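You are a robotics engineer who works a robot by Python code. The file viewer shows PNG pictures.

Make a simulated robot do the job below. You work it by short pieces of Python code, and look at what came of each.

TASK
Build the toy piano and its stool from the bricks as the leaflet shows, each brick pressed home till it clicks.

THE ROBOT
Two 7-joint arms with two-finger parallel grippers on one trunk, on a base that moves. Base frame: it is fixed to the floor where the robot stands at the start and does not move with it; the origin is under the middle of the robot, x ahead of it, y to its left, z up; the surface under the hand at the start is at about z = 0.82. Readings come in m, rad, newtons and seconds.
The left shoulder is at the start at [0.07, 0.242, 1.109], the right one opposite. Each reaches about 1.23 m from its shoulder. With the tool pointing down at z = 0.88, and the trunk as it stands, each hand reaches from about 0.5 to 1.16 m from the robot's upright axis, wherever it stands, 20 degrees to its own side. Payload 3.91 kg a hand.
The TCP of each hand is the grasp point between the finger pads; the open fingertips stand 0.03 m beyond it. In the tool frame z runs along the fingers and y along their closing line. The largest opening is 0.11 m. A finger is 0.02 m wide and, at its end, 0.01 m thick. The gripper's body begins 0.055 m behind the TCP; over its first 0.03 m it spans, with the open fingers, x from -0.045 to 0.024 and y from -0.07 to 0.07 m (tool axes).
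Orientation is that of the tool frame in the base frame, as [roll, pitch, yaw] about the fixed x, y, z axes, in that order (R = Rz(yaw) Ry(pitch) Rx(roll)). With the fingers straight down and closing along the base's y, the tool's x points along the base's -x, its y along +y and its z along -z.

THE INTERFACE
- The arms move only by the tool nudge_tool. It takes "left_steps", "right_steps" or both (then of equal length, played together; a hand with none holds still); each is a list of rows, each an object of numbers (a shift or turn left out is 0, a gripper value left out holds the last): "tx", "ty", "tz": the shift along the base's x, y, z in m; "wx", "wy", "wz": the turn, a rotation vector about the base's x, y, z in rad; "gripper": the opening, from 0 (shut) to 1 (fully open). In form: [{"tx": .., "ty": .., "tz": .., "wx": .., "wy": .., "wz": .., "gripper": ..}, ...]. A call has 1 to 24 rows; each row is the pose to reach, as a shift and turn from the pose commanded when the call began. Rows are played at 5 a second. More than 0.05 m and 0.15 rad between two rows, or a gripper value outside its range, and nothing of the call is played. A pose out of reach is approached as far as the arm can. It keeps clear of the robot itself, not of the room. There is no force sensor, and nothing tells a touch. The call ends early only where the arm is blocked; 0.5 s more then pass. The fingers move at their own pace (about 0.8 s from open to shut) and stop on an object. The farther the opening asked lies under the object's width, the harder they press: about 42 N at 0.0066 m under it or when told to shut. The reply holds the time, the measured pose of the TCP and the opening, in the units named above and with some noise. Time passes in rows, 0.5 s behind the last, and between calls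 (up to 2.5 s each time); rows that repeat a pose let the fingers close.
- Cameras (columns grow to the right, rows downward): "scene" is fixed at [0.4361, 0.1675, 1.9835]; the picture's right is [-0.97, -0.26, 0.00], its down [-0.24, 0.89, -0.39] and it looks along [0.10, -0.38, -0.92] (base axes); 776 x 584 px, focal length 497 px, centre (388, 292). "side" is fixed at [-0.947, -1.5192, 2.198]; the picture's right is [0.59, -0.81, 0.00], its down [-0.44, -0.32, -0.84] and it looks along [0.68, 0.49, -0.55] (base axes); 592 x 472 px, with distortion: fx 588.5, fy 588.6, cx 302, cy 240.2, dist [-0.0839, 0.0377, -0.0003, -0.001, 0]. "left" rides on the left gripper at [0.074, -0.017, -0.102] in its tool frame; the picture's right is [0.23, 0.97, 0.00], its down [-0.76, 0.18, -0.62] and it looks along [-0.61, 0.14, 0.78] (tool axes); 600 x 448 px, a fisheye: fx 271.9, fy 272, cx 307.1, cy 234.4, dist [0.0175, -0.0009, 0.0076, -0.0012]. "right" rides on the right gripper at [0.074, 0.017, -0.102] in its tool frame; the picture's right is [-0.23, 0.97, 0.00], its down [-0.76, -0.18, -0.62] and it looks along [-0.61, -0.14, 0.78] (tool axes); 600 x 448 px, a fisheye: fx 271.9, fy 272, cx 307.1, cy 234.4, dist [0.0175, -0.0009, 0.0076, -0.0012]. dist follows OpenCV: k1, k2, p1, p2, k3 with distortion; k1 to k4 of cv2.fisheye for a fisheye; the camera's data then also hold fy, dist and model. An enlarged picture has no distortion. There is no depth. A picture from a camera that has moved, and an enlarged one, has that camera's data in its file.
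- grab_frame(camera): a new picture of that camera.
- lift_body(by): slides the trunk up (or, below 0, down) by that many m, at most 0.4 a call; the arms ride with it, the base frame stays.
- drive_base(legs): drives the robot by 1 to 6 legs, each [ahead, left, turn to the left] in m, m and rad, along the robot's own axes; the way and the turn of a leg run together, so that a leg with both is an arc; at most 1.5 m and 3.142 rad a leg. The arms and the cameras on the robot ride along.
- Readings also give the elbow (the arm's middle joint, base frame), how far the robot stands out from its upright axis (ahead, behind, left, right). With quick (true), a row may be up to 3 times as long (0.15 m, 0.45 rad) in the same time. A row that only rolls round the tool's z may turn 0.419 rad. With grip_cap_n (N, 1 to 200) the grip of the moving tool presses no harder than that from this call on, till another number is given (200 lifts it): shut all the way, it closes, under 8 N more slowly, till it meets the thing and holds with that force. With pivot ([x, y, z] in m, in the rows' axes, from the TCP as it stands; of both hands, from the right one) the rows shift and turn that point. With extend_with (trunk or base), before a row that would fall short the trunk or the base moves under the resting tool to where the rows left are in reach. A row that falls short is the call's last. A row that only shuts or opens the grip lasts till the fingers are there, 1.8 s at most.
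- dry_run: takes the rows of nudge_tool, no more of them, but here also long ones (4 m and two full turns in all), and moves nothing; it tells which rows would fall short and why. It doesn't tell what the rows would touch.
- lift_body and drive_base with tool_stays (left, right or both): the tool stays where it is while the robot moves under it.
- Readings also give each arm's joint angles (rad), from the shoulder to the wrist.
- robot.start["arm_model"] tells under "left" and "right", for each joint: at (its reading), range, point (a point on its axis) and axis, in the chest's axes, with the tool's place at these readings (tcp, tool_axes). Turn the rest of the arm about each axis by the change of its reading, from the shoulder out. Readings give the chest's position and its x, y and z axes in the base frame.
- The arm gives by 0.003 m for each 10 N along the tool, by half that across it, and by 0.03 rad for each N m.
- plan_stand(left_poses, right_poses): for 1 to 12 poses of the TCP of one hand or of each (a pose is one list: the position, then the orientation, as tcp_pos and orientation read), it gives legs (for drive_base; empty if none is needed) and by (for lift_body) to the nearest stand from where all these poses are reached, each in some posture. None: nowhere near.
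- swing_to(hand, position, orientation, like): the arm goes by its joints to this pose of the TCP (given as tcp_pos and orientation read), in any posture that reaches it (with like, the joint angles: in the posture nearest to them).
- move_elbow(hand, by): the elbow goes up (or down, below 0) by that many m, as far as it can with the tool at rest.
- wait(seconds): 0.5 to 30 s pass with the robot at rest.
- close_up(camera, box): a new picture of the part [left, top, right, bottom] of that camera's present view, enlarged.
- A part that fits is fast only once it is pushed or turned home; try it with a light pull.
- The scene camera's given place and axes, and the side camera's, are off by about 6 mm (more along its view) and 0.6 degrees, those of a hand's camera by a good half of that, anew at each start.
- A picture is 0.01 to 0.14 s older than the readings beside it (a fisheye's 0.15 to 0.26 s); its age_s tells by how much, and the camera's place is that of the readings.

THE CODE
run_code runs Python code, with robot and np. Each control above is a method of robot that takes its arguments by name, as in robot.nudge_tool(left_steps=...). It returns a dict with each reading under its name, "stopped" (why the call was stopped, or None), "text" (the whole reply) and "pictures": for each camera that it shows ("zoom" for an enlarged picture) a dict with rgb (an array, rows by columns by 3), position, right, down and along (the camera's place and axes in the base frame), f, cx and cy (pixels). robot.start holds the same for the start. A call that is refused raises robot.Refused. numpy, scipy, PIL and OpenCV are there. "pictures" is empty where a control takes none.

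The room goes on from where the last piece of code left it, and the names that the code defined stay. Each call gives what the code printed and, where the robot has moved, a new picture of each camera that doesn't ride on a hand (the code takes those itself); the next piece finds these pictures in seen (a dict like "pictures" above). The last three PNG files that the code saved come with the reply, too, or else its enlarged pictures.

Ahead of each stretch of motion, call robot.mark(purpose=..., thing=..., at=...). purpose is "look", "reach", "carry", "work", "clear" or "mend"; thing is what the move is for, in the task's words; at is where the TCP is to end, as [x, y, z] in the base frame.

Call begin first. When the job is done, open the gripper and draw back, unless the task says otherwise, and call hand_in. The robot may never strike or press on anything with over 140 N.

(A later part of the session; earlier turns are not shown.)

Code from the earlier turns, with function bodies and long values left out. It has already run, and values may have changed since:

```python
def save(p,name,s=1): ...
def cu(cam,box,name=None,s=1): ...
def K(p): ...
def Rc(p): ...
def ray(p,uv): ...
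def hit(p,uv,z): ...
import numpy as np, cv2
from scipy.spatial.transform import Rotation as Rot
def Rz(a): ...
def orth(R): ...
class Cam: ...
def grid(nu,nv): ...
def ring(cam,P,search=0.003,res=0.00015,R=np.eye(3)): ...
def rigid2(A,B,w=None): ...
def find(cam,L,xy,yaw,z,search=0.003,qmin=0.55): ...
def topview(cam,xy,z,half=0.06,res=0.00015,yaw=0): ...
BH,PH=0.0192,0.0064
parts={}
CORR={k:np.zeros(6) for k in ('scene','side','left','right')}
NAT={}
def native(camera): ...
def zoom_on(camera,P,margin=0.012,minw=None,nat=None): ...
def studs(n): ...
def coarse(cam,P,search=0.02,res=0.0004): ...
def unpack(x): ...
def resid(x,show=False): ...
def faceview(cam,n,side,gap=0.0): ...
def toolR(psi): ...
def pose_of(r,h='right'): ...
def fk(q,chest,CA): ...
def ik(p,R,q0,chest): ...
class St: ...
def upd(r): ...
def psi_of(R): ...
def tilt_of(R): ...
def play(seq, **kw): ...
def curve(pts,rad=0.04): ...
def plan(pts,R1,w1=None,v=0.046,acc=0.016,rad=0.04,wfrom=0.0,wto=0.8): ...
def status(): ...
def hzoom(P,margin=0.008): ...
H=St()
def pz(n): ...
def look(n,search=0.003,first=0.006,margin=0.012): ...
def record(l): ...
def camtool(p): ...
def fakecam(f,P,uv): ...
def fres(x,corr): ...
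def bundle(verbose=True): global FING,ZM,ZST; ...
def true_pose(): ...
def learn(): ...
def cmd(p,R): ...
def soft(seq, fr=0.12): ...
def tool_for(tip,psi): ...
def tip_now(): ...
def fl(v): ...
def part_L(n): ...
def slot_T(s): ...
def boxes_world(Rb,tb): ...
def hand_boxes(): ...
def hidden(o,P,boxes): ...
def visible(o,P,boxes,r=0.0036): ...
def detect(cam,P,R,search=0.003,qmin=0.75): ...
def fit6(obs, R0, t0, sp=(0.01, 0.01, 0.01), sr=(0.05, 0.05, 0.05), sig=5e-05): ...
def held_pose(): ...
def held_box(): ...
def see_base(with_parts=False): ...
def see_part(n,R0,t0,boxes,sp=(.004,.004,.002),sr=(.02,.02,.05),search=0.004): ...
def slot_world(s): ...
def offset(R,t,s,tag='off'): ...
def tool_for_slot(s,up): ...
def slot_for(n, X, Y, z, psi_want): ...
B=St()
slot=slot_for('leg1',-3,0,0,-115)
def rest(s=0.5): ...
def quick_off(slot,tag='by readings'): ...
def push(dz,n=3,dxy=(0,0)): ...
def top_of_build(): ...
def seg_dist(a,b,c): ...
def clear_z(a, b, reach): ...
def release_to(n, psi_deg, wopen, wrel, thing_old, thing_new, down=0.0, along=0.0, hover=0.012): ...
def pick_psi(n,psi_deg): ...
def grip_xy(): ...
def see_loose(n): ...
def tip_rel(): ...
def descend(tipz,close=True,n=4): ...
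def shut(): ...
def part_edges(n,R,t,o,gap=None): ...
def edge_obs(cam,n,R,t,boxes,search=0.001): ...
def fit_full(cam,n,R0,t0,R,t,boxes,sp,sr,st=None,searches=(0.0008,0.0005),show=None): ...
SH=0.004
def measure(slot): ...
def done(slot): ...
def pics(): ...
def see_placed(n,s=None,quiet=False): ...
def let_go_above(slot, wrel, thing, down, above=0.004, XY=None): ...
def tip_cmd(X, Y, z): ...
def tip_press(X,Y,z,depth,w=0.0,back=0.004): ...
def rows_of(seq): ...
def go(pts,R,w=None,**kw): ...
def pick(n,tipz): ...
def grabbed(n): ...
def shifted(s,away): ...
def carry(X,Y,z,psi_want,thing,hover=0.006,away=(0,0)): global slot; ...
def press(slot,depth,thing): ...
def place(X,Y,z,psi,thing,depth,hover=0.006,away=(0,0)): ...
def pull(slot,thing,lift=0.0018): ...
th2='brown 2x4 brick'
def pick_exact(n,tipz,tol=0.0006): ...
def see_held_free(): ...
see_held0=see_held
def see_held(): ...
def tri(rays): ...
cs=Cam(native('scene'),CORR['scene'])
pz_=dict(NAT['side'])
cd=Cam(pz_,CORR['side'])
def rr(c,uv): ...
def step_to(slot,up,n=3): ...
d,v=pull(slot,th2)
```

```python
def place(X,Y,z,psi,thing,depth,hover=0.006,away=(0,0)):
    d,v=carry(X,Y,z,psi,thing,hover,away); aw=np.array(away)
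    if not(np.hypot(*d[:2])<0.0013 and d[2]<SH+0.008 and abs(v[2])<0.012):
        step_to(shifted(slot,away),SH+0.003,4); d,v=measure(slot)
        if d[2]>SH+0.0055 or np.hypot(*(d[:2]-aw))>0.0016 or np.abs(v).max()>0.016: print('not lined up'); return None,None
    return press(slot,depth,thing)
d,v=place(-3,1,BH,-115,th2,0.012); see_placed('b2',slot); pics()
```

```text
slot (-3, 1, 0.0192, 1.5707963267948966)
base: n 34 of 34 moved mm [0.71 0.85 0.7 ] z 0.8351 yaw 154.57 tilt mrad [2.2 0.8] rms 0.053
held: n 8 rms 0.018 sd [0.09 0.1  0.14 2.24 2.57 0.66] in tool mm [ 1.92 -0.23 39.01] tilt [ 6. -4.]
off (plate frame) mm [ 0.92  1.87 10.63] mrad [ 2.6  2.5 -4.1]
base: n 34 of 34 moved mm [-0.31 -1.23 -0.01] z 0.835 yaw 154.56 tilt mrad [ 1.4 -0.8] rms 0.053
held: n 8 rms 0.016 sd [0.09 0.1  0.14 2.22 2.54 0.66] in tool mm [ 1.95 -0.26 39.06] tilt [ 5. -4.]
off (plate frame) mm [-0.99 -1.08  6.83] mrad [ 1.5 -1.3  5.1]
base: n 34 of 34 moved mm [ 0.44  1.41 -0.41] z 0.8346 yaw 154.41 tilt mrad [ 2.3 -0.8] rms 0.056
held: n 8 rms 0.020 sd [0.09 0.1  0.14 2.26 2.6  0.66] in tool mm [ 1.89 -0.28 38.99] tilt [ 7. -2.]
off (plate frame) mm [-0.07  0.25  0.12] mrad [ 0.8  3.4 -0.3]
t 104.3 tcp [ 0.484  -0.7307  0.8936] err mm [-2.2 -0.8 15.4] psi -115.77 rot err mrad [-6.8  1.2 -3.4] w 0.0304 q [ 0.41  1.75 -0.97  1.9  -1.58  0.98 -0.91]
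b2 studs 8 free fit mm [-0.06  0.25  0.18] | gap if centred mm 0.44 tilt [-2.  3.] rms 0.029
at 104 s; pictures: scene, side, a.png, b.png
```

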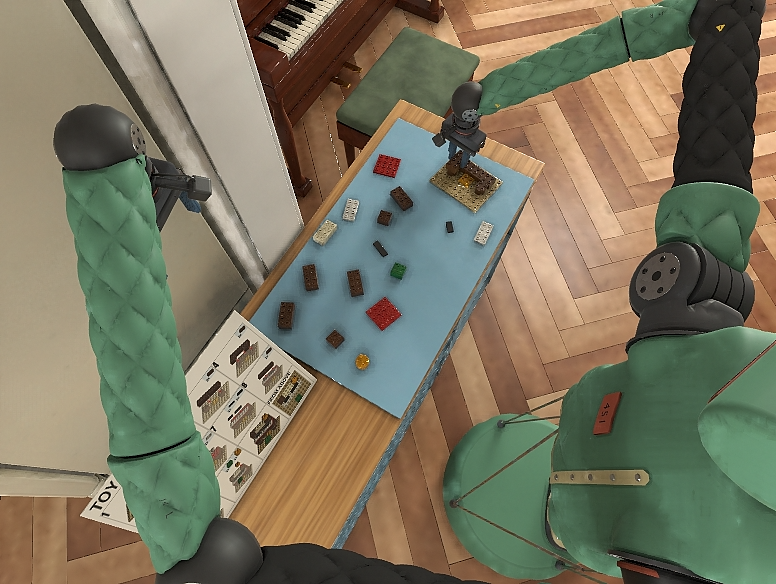

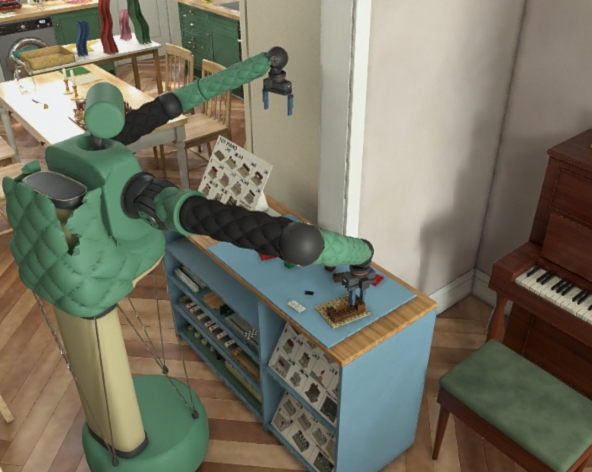

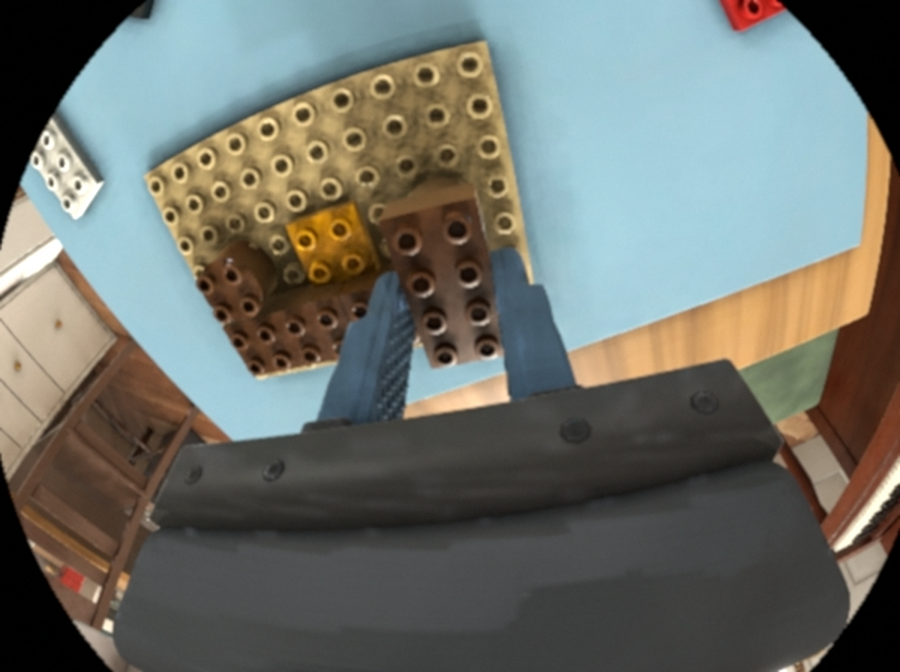

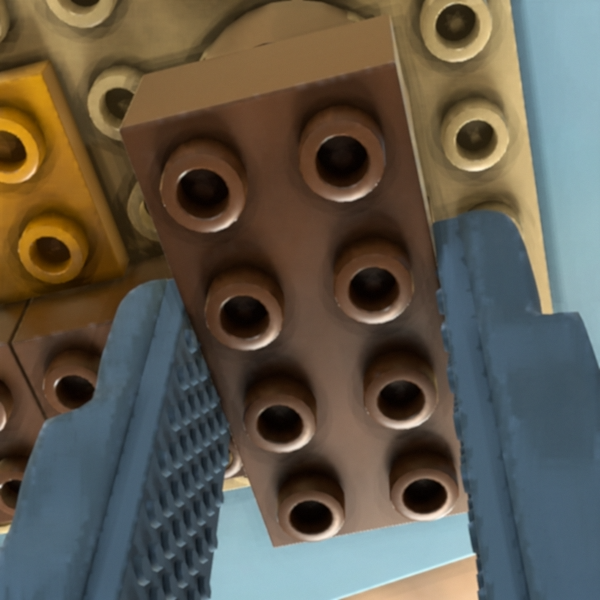

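```python
def damp(pc):
    d=pc[:2]-H.cp[:2]; L=np.linalg.norm(d)+1e-9; pc=pc.copy(); pc[:2]-=d/L*min(0.18*L,0.0005); return pc
def step_to(slot,up,n=3):
    learn(); p,R=tool_for_slot(slot,up); pc,Rc_=cmd(p,R); pc=damp(pc); v=Rot.from_matrix(Rc_@H.cR.T).as_rotvec(); dz=H.cp[2]-pc[2]
    if n>=4 and dz>0.012: fr=[(0.8,0.0015/dz),(1,0.004/dz),(1,0.008/dz),(1,0.65),(1,0.92),(1,1)]   # sideways first, then down past the neighbours
    else: fr=[(.8,.6),(1,.93),(1,1)]
    play([(H.cp+(pc-H.cp)*[g,g,f],Rot.from_rotvec(v*g).as_matrix()@H.cR,H.cw) for g,f in fr])
d,v=pull(slot,th2); assert d[2]<0.0006
done(slot)
release_to('b3',-41,0.046,0.038,th2,th2,down=0.0018); pick('b3',0.009); assert 0.028<H.w<0.032 and H.ht[2]>0.0355
d,v=place(0,2,BH,-25,th2,0.012,hover=BH+0.005,away=(0.0015,0)); see_placed('b3',slot); pics()
```

```text
base: n 34 of 34 moved mm [-0.11  1.67  1.  ] z 0.8356 yaw 154.36 tilt mrad [-0.8 -4.4] rms 0.052
held: n 8 rms 0.019 sd [0.09 0.1  0.14 2.25 2.6  0.66] in tool mm [ 1.91 -0.27 38.98] tilt [ 6. -1.]
off (plate frame) mm [-0.07  0.23  0.18] mrad [ 0.5  3.1 -0.3]
t 110.2 tcp [ 0.609  -0.5884  0.8931] err mm [-1.   1.1  3.4] psi -41.0 rot err mrad [ 0.9  2.  -4.6] w 0.0464 q [ 0.5   1.41 -0.79  1.92 -1.81  1.35 -1.95]
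loose b3 n 8 rms 0.005 sd [0.06 0.08 0.12 1.65 1.64 0.6 ] d [-0.35  0.02 -0.49] dyaw -0.03
tip from the grip point: tool x,y [-1.57  1.46] over the mat 34.83 yaw err mrad -1.4 tilt [ 0.8 -2.2]
held: n 8 rms 0.021 sd [0.09 0.11 0.14 2.41 2.37 0.66] in tool mm [ 0.91 -0.35 38.43] tilt [0. 1.]
opening 0.0302
slot (0, 2, 0.0192, 0.0)
base: n 38 of 38 moved mm [ 0.06 -1.91  0.15] z 0.8345 yaw 154.37 tilt mrad [1.6 3.3] rms 0.036
held: n 8 rms 0.014 sd [0.1  0.09 0.14 2.44 2.19 0.65] in tool mm [ 0.91 -0.39 38.62] tilt [-0.  2.]
off (plate frame) mm [ 3.42  0.69 24.77] mrad [-2.  -1.5 -2.1]
base: n 35 of 35 moved mm [-1.52  0.52  0.37] z 0.8349 yaw 154.37 tilt mrad [1.9 3.3] rms 0.037
held: n 8 rms 0.012 sd [0.1  0.09 0.13 2.43 2.18 0.66] in tool mm [ 0.9  -0.35 38.53] tilt [0. 2.]
off (plate frame) mm [ 1.37 -1.68  8.65] mrad [-1.1 11.9 -1.7]
not lined up
b3 studs 4 free fit mm [ 1.63 -1.67  8.59] | gap if centred mm 6.43 tilt [ 26. -53.] rms 0.074
at 117 s; pictures: scene, side, a.png, b.png
```

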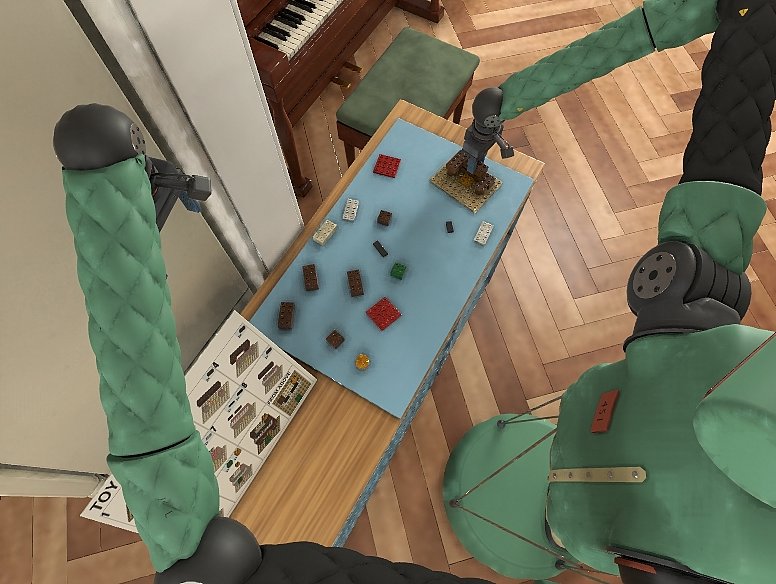

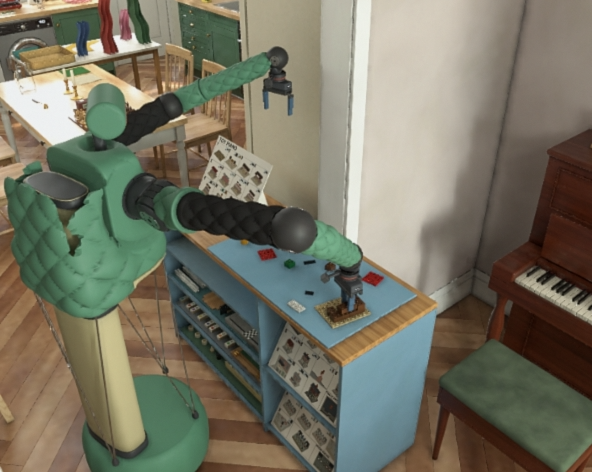

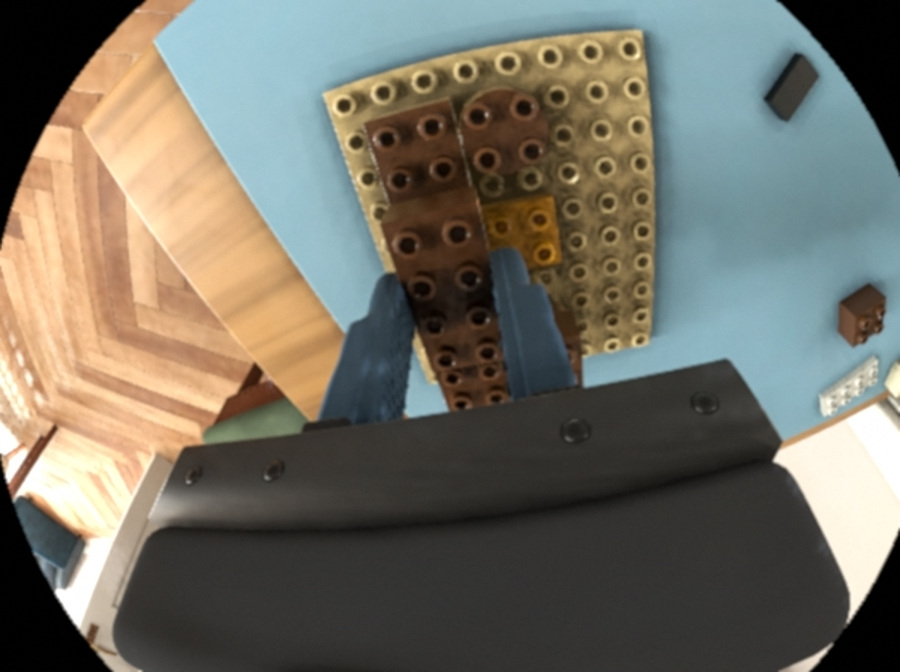

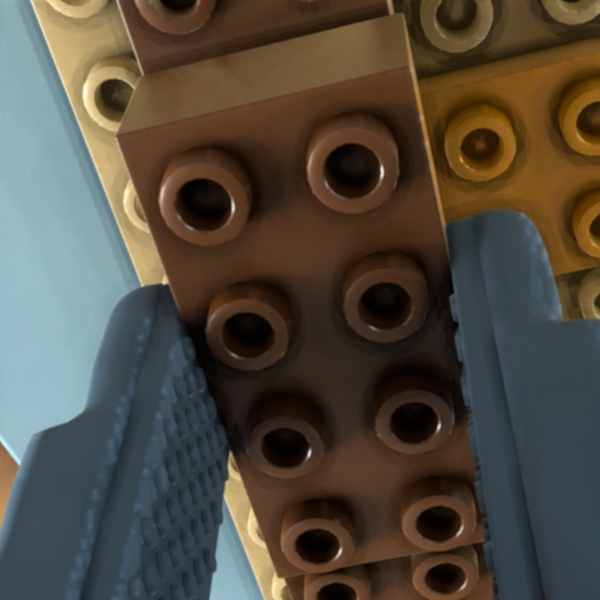

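```python
step_to(shifted(slot,(0.0004,0)),SH+0.0015,3); d,v=measure(slot)
if np.hypot(*d[:2])<0.0016: d,v=press(slot,0.012,th2); see_placed('b3',slot)
pics()
```

```text
base: n 35 of 35 moved mm [ 0.51 -1.33  0.1 ] z 0.835 yaw 154.38 tilt mrad [-0.   2.1] rms 0.036
held: n 8 rms 0.011 sd [0.1  0.09 0.14 2.42 2.16 0.64] in tool mm [ 0.91 -0.35 38.51] tilt [0. 2.]
off (plate frame) mm [-0.03 -0.41  5.72] mrad [-2.  -3.7  6.8]
base: n 33 of 33 moved mm [-0.29  1.23 -0.34] z 0.8346 yaw 154.39 tilt mrad [1.1 2. ] rms 0.037
held: n 8 rms 0.011 sd [0.1  0.09 0.13 2.42 2.17 0.66] in tool mm [ 0.91 -0.36 38.52] tilt [1. 1.]
off (plate frame) mm [-0.06  0.07 -0.16] mrad [ 0.8  4.  -2.4]
t 120.3 tcp [ 0.4359 -0.7219  0.8945] err mm [-0.7  0.1 16.5] psi -25.59 rot err mrad [-2.1 -6.   2.5] w 0.0302 q [ 0.39  1.84 -1.04  1.99 -1.59  0.88 -2.46]
b3 studs 8 free fit mm [-0.03  0.1  -0.2 ] | gap if centred mm -0.16 tilt [3. 2.] rms 0.018
at 120 s; pictures: scene, side, a.png, b.png
```

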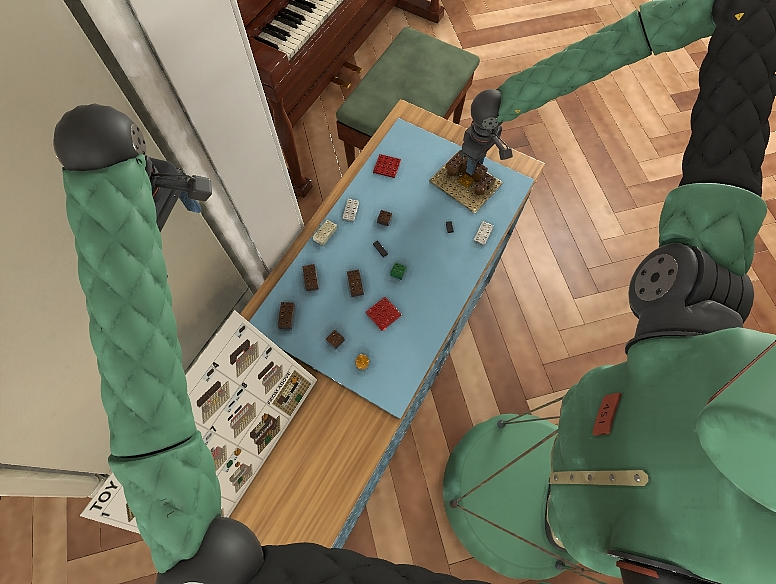

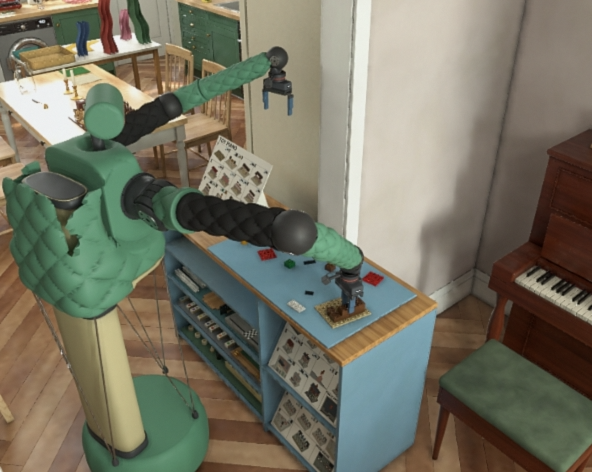

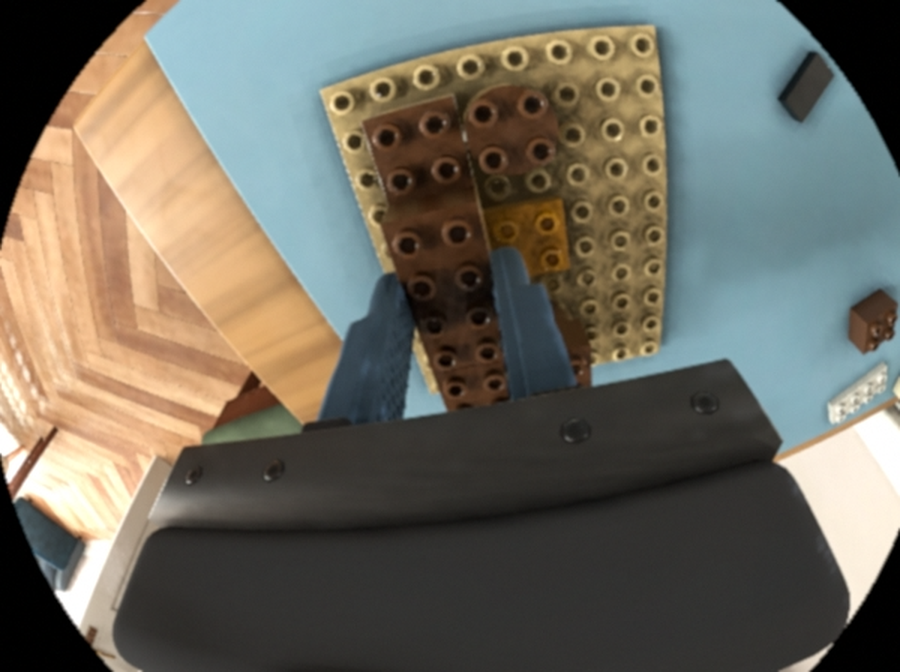

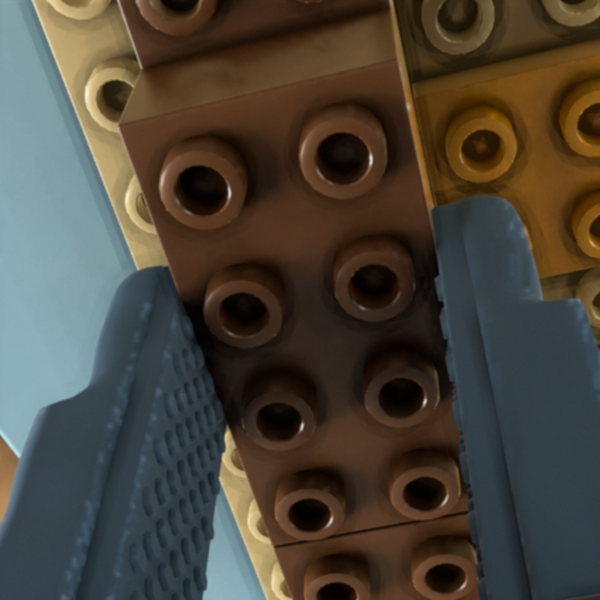

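```python
ch=np.array(H.r['chest position']); CA=np.array(H.r['chest axes']); print(H.r['right_elbow'],fk(H.q,ch,CA)[2][3].round(3),fk(H.q,ch,CA)[0].round(3),H.p)
for q in([0.61,0.91,-0.98,2.35,-2.13,1.77,-1.61],[0.4,1.07,-0.82,2.47,-2.15,1.72,0.42],[0.5,1.41,-0.79,1.92,-1.81,1.35,-1.95]):
    print(fk(np.array(q),ch,CA)[2][3].round(3))
def follow(q,p1,psi1,N=25):
    p0_,R0_,_=fk(q,ch,CA); a0=psi_of(R0_)
    for f in np.linspace(0,1,N+1)[1:]: q=ik(p0_+(p1-p0_)*f,toolR(a0+(psi1-a0)*f),q,ch)
    return q
for n,ps in(('b7',-18),('b6',12),('b5',-63),('oround',-17),('s2',-27)):
    q=follow(H.q,np.r_[parts[n]['xy'],0.867],np.radians(ps)); print(n,q.round(2),fk(q,ch,CA)[2][3].round(3))
```

```text
[0.0435, -0.774, 1.4034] [ 0.04  -0.769  1.405] [ 0.427 -0.718  0.9  ] [ 0.4359 -0.7219  0.8945]
[ 0.288 -0.649  1.011]
[ 0.201 -0.702  1.04 ]
[ 0.143 -0.77   1.205]
b7 [ 0.58  0.92 -1.02  2.32 -2.17  1.71 -1.63] [ 0.278 -0.651  1.007]
b6 [ 0.9   0.63 -1.05  1.64 -2.09  1.68 -2.52] [ 0.435 -0.533  1.021]
b5 [ 0.8   0.78 -0.93  1.7  -2.08  1.67 -1.33] [ 0.372 -0.601  1.024]
oround [ 0.71  0.7  -1.06  2.12 -2.17  1.78 -1.67] [ 0.364 -0.565  0.974]
s2 [ 0.76  0.7  -1.02  1.96 -2.13  1.74 -1.64] [ 0.378 -0.567  0.991]
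at 120 s; pictures: none, as the robot has not moved
```

```python
d,v=pull(slot,th2); assert d[2]<0.0006
done(slot)
release_to('b6',12,0.078,0.038,th2,th2,down=0.0018); print(H.r['right_elbow']); pick('b6',0.009); print(H.r['right_elbow']); pics()
```

```text
base: n 33 of 33 moved mm [-0.34  0.67  1.  ] z 0.8356 yaw 154.33 tilt mrad [3.  2.4] rms 0.036
held: n 8 rms 0.009 sd [0.1  0.09 0.13 2.41 2.16 0.65] in tool mm [ 0.9  -0.38 38.58] tilt [0. 1.]
off (plate frame) mm [-0.09  0.04 -0.1 ] mrad [ 1.8  2.6 -2.5]
t 127.7 tcp [ 0.7922 -0.1842  0.8931] err mm [-4.4  0.9  2.4] psi 12.24 rot err mrad [ 1.8 -2.2  0.9] w 0.0785 q [ 0.9   0.64 -1.    1.71 -2.09  1.74 -2.49]
[0.4389, -0.5376, 1.0216]
loose b6 n 8 rms 0.003 sd [0.06 0.04 0.09 1.6  1.67 0.85] d [-0.32 -0.55  0.67] dyaw 0.05
tip from the grip point: tool x,y [-0.46  1.04] over the mat 35.18 yaw err mrad 0.4 tilt [ 3.2 -0.8]
held: n 8 rms 0.015 sd [0.09 0.05 0.08 2.17 2.5  1.18] in tool mm [ 2.26 -0.23 39.2 ] tilt [ 2. -6.]
opening 0.0622
[0.4348, -0.5362, 1.0163]
at 130 s; pictures: scene, side, a.png, b.png
```

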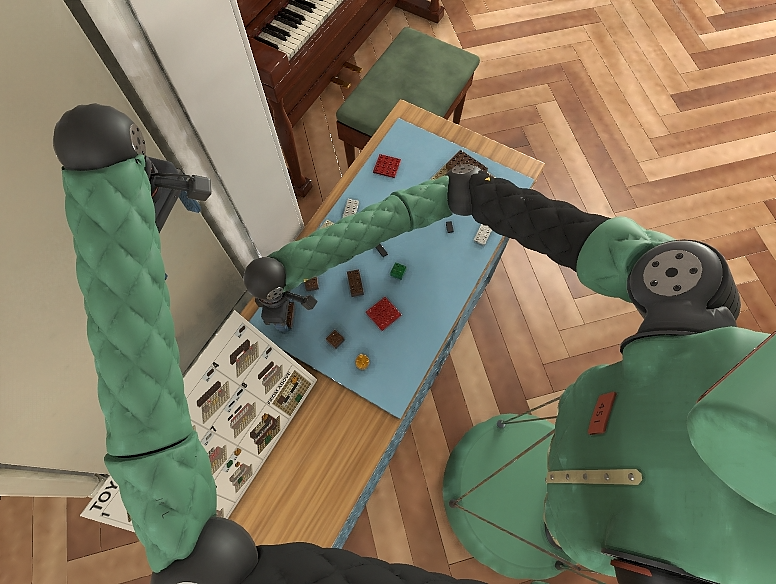

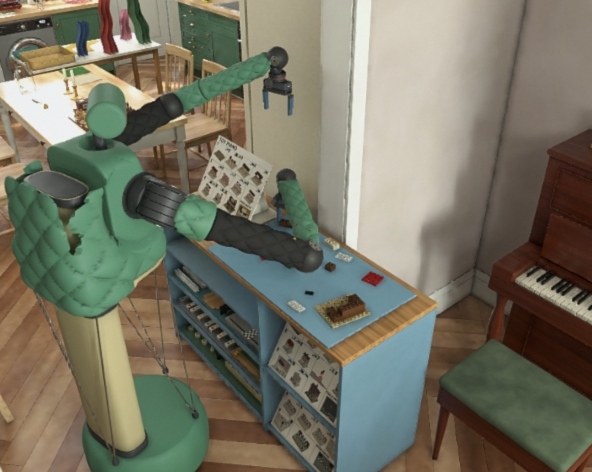

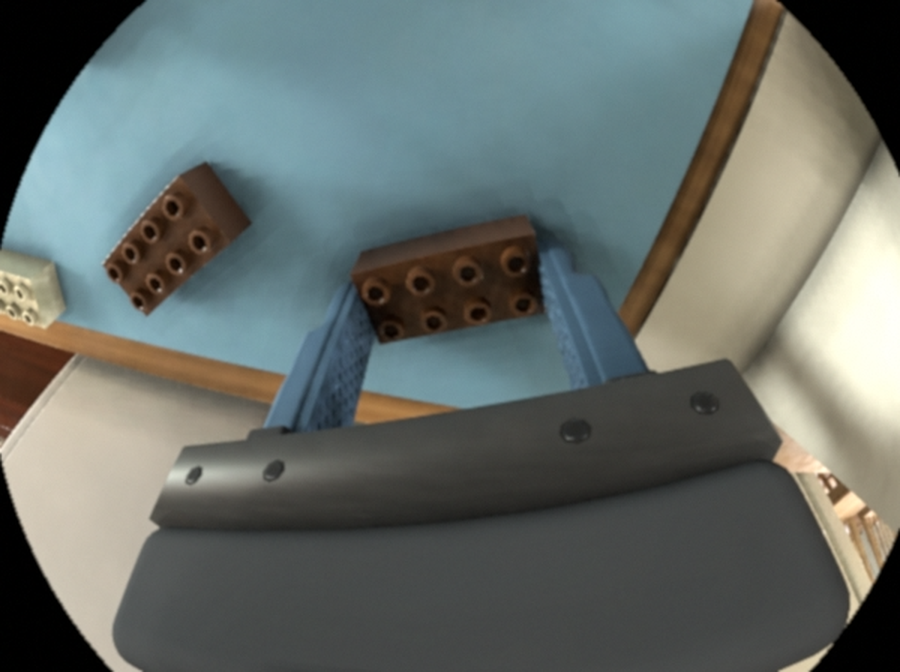

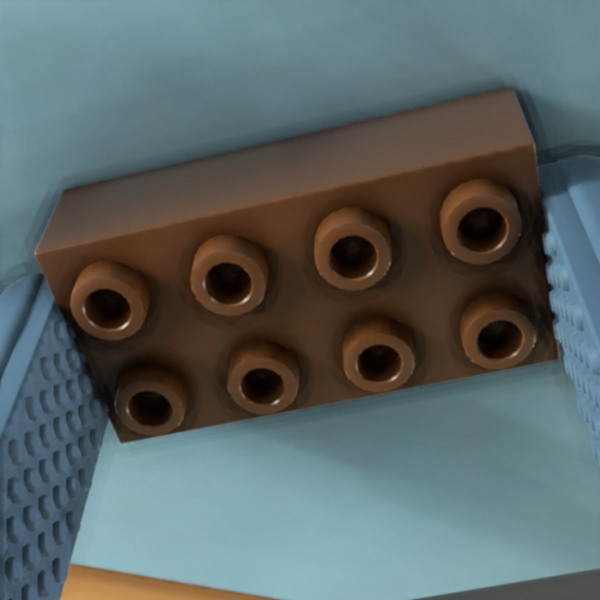

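```python
def place(X,Y,z,psi,thing,depth,hover=0.006,away=(0,0)):
    d,v=carry(X,Y,z,psi,thing,hover,away); aw=np.array(away)
    if not(np.hypot(*d[:2])<0.0013 and d[2]<SH+0.008 and abs(v[2])<0.012):
        step_to(shifted(slot,away),SH+0.0032,4); d,v=measure(slot)
        if d[2]>SH+0.0065 or np.abs(v).max()>0.025: print('not lined up'); return None,None
        if np.hypot(*d[:2])>0.002:
            step_to(shifted(slot,aw*0.25),SH+0.0016,3); d,v=measure(slot)
            if np.hypot(*d[:2])>0.0018: print('not lined up'); return None,None
    return press(slot,depth,thing)
d,v=place(3,1,BH,-25,th2,0.012,hover=BH+0.006,away=(0.0015,0)); see_placed('b6',slot); pics()
```

```text
slot (3, 1, 0.0192, 4.71238898038469)
base: n 16 of 16 moved mm [-0.31 -0.52  0.88] z 0.8352 yaw 154.4 tilt mrad [-2.8 -3.4] rms 0.049
held: n 8 rms 0.012 sd [0.07 0.07 0.08 2.22 2.42 1.14] in tool mm [ 2.19 -0.33 39.37] tilt [ 2. -4.]
off (plate frame) mm [ 2.79  1.14 26.66] mrad [ 5.6 -7.1 -8.1]
base: n 13 of 13 moved mm [ 0.64 -0.05 -0.03] z 0.8352 yaw 154.28 tilt mrad [-5.9  4.9] rms 0.026
held: n 8 rms 0.014 sd [0.07 0.07 0.08 2.23 2.45 1.18] in tool mm [ 2.18 -0.31 39.31] tilt [ 3. -4.]
off (plate frame) mm [-0.35  0.1   7.42] mrad [-6.3 -1.8 -0.8]
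base: n 13 of 13 moved mm [-1.4   0.01 -0.27] z 0.8349 yaw 154.32 tilt mrad [-2.2  6.9] rms 0.034
held: n 8 rms 0.012 sd [0.07 0.07 0.08 2.22 2.42 1.17] in tool mm [ 2.21 -0.29 39.27] tilt [ 2. -4.]
off (plate frame) mm [ 1.18 -0.17  3.7 ] mrad [-4.8  3.  -0.7]
t 138.3 tcp [ 0.3967 -0.6859  0.8975] err mm [-3.7  0.9 18.4] psi -25.65 rot err mrad [-2.3 -6.2 -2.8] w 0.0622 q [ 0.35  1.91 -1.07  2.1  -1.65  0.82 -2.36]
b6 studs 8 free fit mm [ 1.2  -0.11  3.62] | gap if centred mm 2.76 tilt [32.  2.] rms 0.062
at 138 s; pictures: scene, side, a.png, b.png
```

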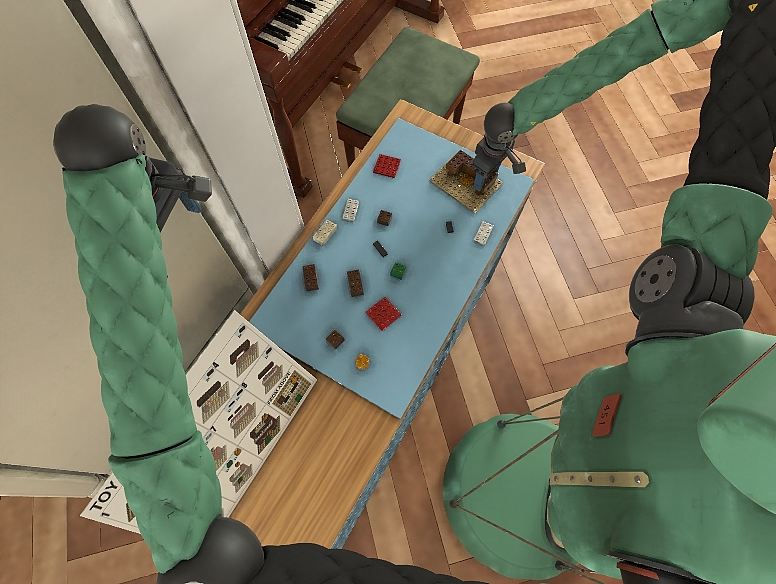

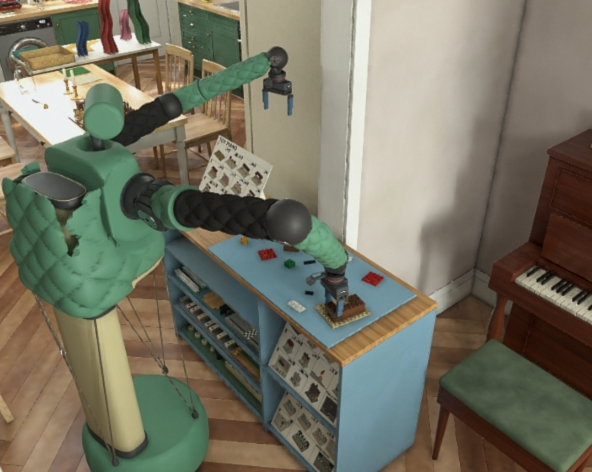

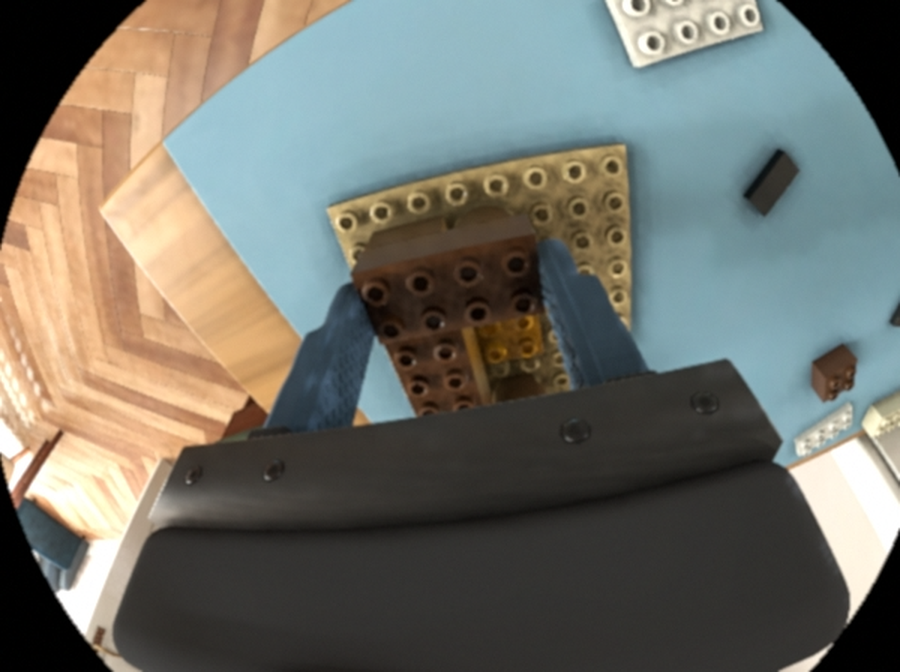

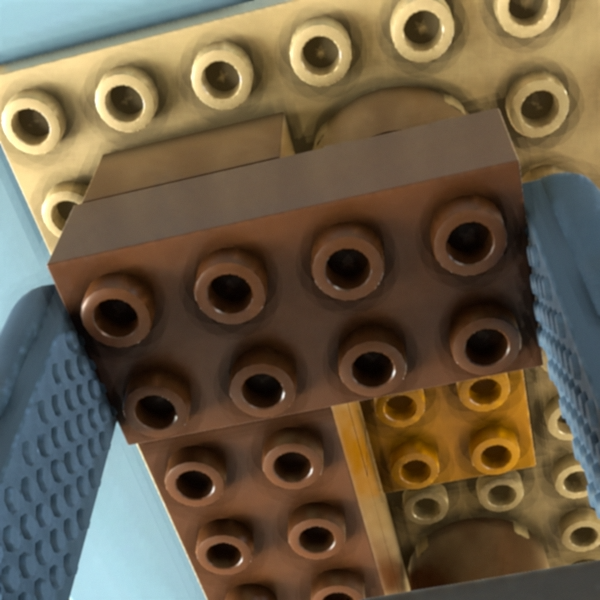

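```python
robot.mark(purpose='mend',thing=th2+': line it up with its studs',at=fl(tool_for_slot(slot,SH+0.001)[0]))
dxy=-(B.R@np.r_[d[:2],0])[:2]*0.8; c0=H.cp.copy(); z1=H.home[2]+SH+0.0008
play([(np.r_[c0[:2]+dxy*g,c0[2]+(z1-c0[2])*f],H.cR,H.cw) for g,f in((0,.4),(0,.8),(.5,1),(1,1))])
def see_base2(): return see_base(with_parts=True)
rest(); see_base(); offset(*see_held(),slot); see_base(True); d,v=offset(*see_held(),slot); status()
```

```text
base: n 14 of 14 moved mm [ 0.64 -1.07  0.04] z 0.835 yaw 154.27 tilt mrad [-1.   4.2] rms 0.022
held: n 8 rms 0.011 sd [0.07 0.07 0.08 2.21 2.42 1.16] in tool mm [ 2.18 -0.33 39.36] tilt [ 2. -4.]
off (plate frame) mm [ 0.65 -0.37  5.01] mrad [-2.8  5.  -0.8]
base: n 19 of 19 moved mm [ 0.02  0.07 -0.26] z 0.8347 yaw 154.35 tilt mrad [-0.3 -1.1] rms 0.041
held: n 8 rms 0.013 sd [0.07 0.07 0.08 2.22 2.44 1.17] in tool mm [ 2.19 -0.32 39.4 ] tilt [ 2. -4.]
off (plate frame) mm [ 0.73 -0.48  5.16] mrad [ 1.   7.5 -1.8]
t 140.0 tcp [ 0.3997 -0.6873  0.899 ] err mm [-1.5  0.   3.1] psi -25.65 rot err mrad [-2.3 -6.2 -2.8] w 0.0622 q [ 0.36  1.92 -1.07  2.12 -1.65  0.82 -2.35]
at 140 s; pictures: scene, side, 615_zoom.png, 616_zoom.png, 617_zoom.png
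```

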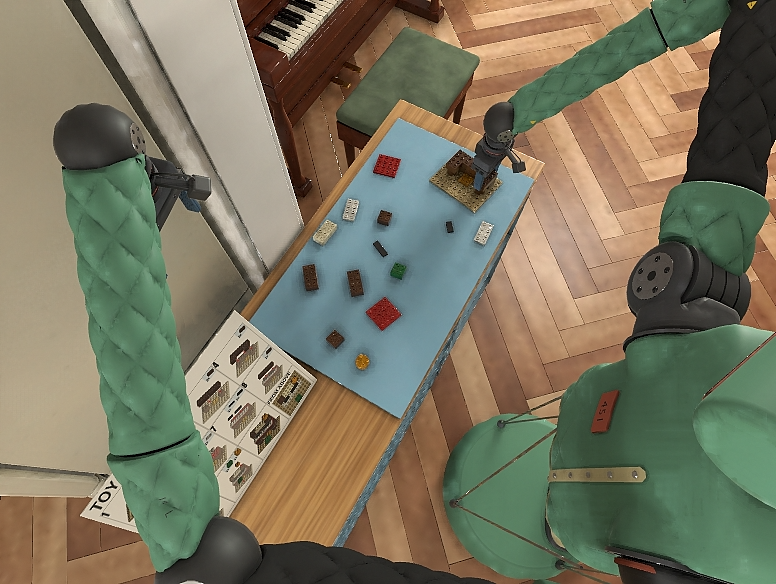

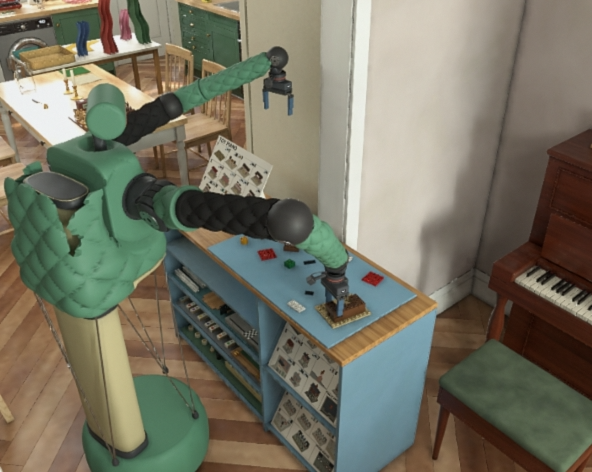

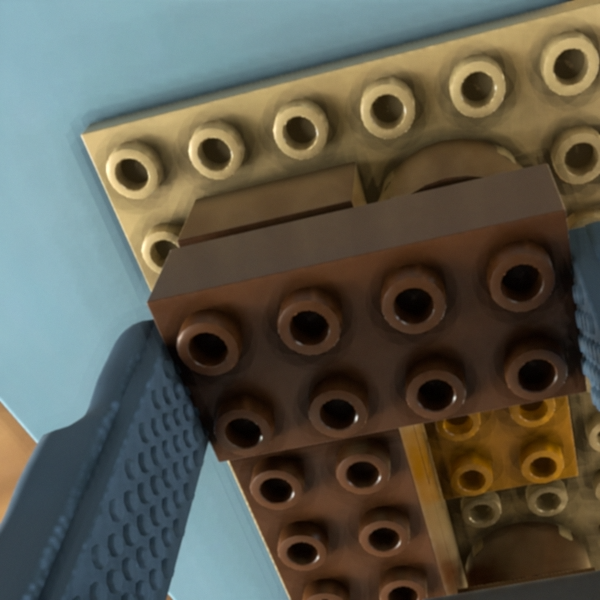

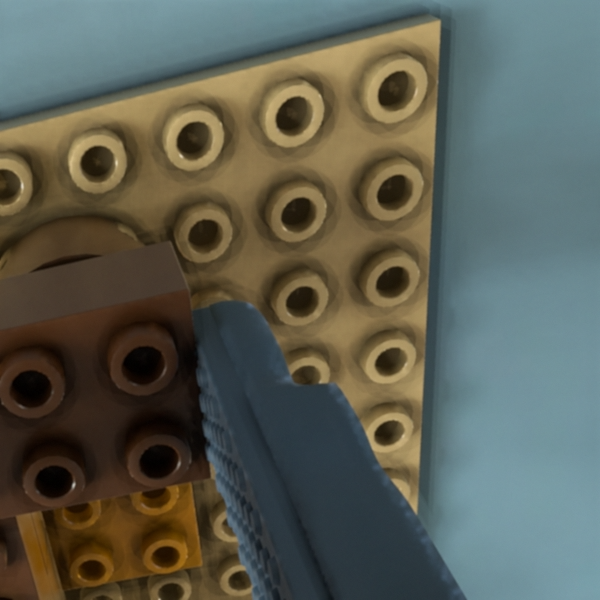

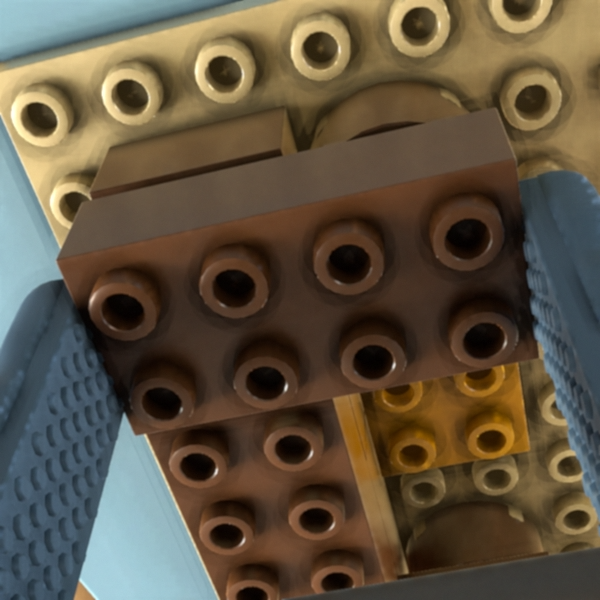

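```python
def measure(slot):
    rest(); see_base(True); return offset(*see_held(),slot)
def aim(slot,up,rot_tol=0.009):
    # commanded pose that puts the held part at the slot; the hand is turned only if the part is clearly askew
    learn(); R,t=held_pose(); Rs,ts=slot_world(slot); v=Rot.from_matrix(Rs@R.T).as_rotvec()
    if np.abs(v).max()<rot_tol: return H.cp+(ts+B.R[:,2]*up-t),H.cR
    return cmd(*tool_for_slot(slot,up))
def step_to(slot,up,n=3):
    pc,Rc_=aim(slot,up); v=Rot.from_matrix(Rc_@H.cR.T).as_rotvec(); dz=H.cp[2]-pc[2]; pc=damp(pc)
    if n>=4 and dz>0.012: fr=[(0.8,0.0015/dz),(1,0.004/dz),(1,0.008/dz),(1,0.65),(1,0.92),(1,1)]
    else: fr=[(.8,.6),(1,.93),(1,1)]
    play([(H.cp+(pc-H.cp)*[g,g,f],Rot.from_rotvec(v*g).as_matrix()@H.cR,H.cw) for g,f in fr])
def press(slot,depth,thing,touch=0.0012):
    robot.mark(purpose='work',thing=thing+': press home',at=fl(tool_for_slot(slot,0)[0]))
    for k in range(3):
        pc,Rc_=aim(slot,0,0.012); pc=damp(pc); H.home=pc.copy(); z0=H.cp[2]; zt=pc[2]+SH
        play([(np.r_[pc[:2],z],Rc_,H.cw) for z in(z0-(z0-zt)*.4,zt,pc[2]+touch)]); d,v=measure(slot)
        if d[2]<0.0034 or np.hypot(*d[:2])<0.00045: break
        print('on top of the studs'); dxy=-(B.R@np.r_[d[:2],0])[:2]*0.8; c0=H.cp.copy(); z1=H.home[2]+SH+0.0007
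        play([(np.r_[c0[:2]+dxy*g,c0[2]+(z1-c0[2])*f],H.cR,H.cw) for g,f in((0,.8),(.7,1),(1,1))]); d,v=measure(slot)
    else: print('does not enter'); return None,None
    dz=H.home[2]-depth-H.cp[2]; push(dz,max(2,int(round(-dz/0.0035)))); d=measure(slot); status(); return d
d,v=press(slot,0.012,th2); see_placed('b6',slot); pics()
```

```text
base: n 19 of 19 moved mm [ 0.46  0.49 -0.5 ] z 0.8342 yaw 154.29 tilt mrad [ 1.2 -1.5] rms 0.038
held: n 8 rms 0.014 sd [0.07 0.07 0.08 2.24 2.44 1.19] in tool mm [ 2.15 -0.33 39.39] tilt [ 3. -4.]
off (plate frame) mm [-0.27  0.03  3.1 ] mrad [ 3.4 10.7 -0.8]
base: n 20 of 20 moved mm [ 1.05 -0.95  0.39] z 0.8346 yaw 154.31 tilt mrad [0.7 0.6] rms 0.038
held: n 8 rms 0.014 sd [0.07 0.07 0.08 2.23 2.44 1.17] in tool mm [ 2.2  -0.33 39.39] tilt [ 1. -4.]
off (plate frame) mm [-0.26  0.07 -0.38] mrad [ 1.   3.3 -0.2]
t 142.9 tcp [ 0.3996 -0.6886  0.8931] err mm [-2.  -0.6 14.4] psi -25.7 rot err mrad [ 0.3 -0.8 -3.8] w 0.0622 q [ 0.35  1.9  -1.06  2.1  -1.65  0.82 -2.36]
b6 studs 8 free fit mm [-0.25  0.08 -0.36] | gap if centred mm -0.18 tilt [-2.  1.] rms 0.026
at 143 s; pictures: scene, side, a.png, b.png
```

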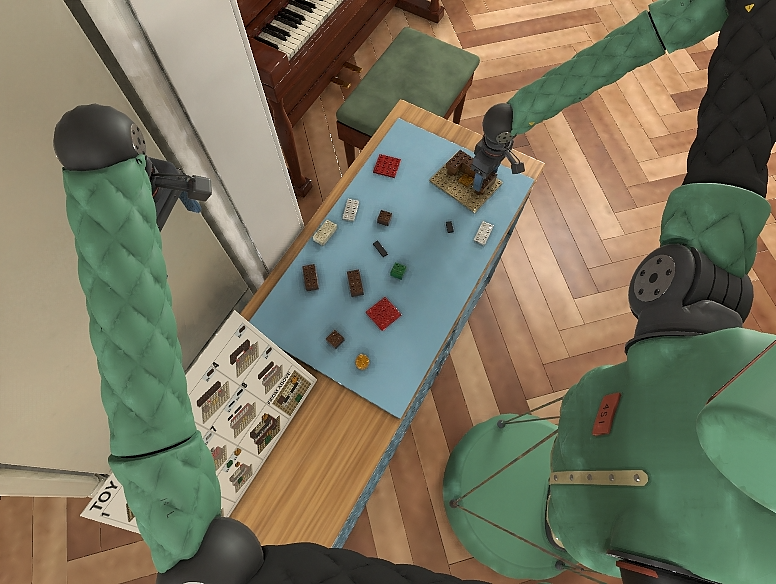

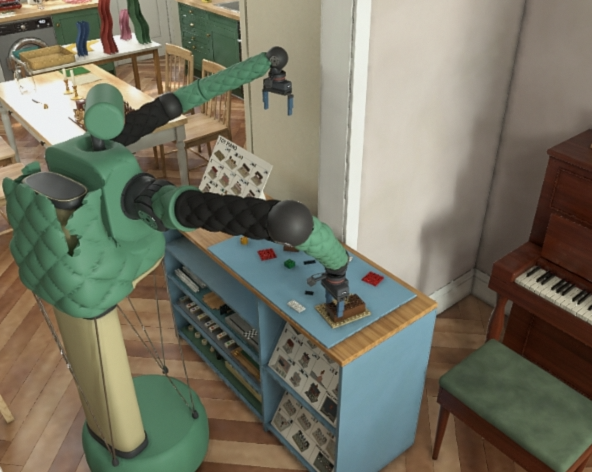

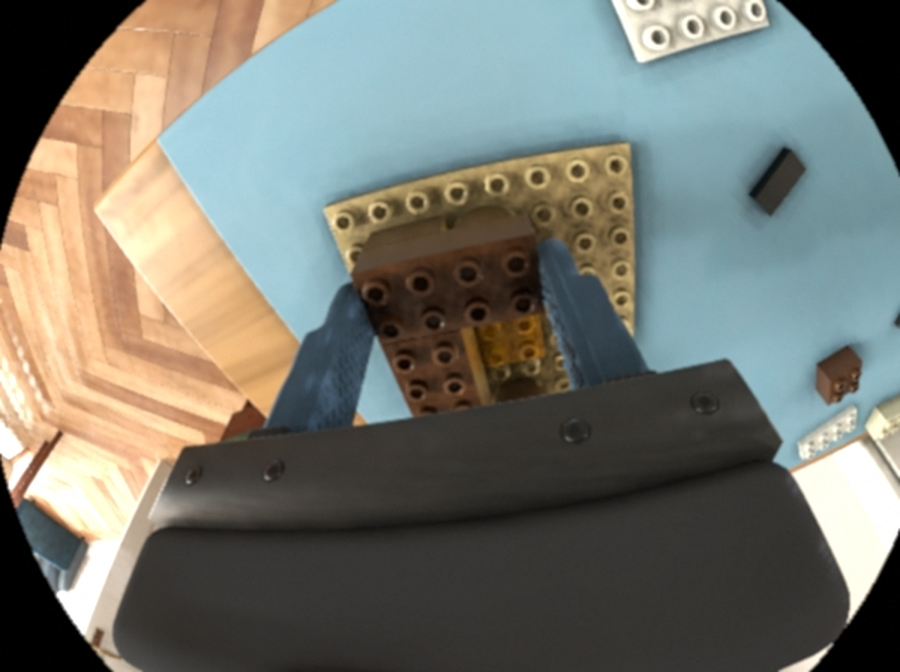

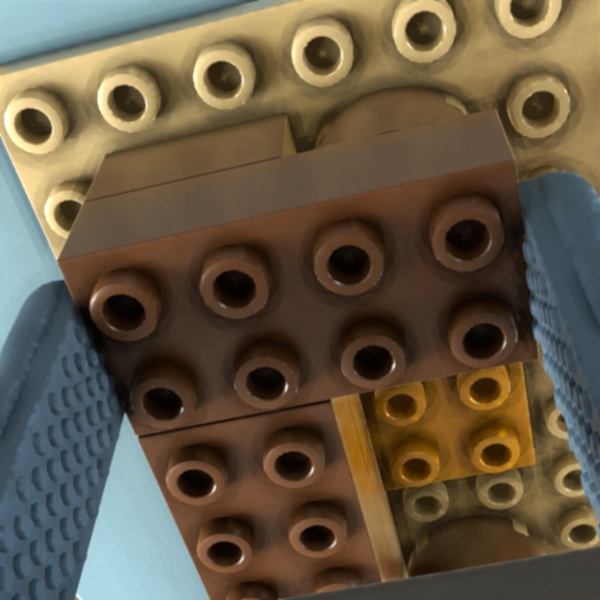

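```python
def pick_exact(n,tipz,tol=0.0005):
    if n[0]=='t': see_tile(n)
    else: see_loose(n)
    tip_rel(); descend(tipz+0.0004,close=False); rest(); (see_tile if n[0]=='t' else see_loose)(n); d=tip_rel(); e=tipz-d[2]
    if abs(e)>tol: play([(H.cp+[0,0,e*0.85],H.cR,H.cw),(H.cp+[0,0,e*0.85],H.cR,0.0)])
    else: shut()
    grabbed(n); rest(); see_held(); print('opening',H.w)
d,v=pull(slot,th2); assert d[2]<0.0006
done(slot); th3='red 4x4 plate'
t=np.r_[parts['red1']['xy'],0.86]-true_pose()[0]; ok='every row' in robot.dry_run(right_steps=[dict(tx=t[0],ty=t[1],tz=t[2]+.04,wz=np.radians(27)),dict(tx=t[0],ty=t[1],tz=t[2],wz=np.radians(27))])['text']; print(ok)
release_to('red1',-2 if ok else -92,0.078,0.070,th2,th3,down=0.0018); pick_exact('red1',0.0024); pics()
```

```text
base: n 18 of 18 moved mm [0.1  1.62 3.22] z 0.8378 yaw 154.43 tilt mrad [-2.2  1.2] rms 0.045
held: n 8 rms 0.014 sd [0.07 0.07 0.08 2.23 2.43 1.18] in tool mm [ 2.17 -0.34 39.38] tilt [ 1. -4.]
off (plate frame) mm [-0.29  0.07 -0.34] mrad [ 2.   3.4 -0.4]
True
t 149.3 tcp [ 0.6776 -0.6862  0.8786] err mm [-0.2  2.   2.9] psi -1.29 rot err mrad [-1.   2.   1.6] w 0.0784 q [ 0.57  1.31 -0.76  1.62 -1.81  1.41 -2.88]
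loose red1 n 16 rms 0.008 sd [0.03 0.02 0.06 1.04 1.02 0.39] d [ 0.07 -0.18  0.68] dyaw 0.02
tip from the grip point: tool x,y [-2.08  1.08] over the mat 20.25 yaw err mrad 3.1 tilt [-3.   1.6]
loose red1 n 16 rms 0.017 sd [0.03 0.01 0.05 0.95 0.92 0.41] d [ 0.83  0.14 -0.47] dyaw 0.1
tip from the grip point: tool x,y [ 1.06 -0.85] over the mat 1.83 yaw err mrad 2.4 tilt [ 3.4 -5.8]
held: n 16 rms 0.019 sd [0.04 0.02 0.05 1.08 1.03 0.43] in tool mm [-0.21 -0.37 31.04] tilt [-2.  3.]
opening 0.0624
at 153 s; pictures: scene, side, a.png, b.png
```

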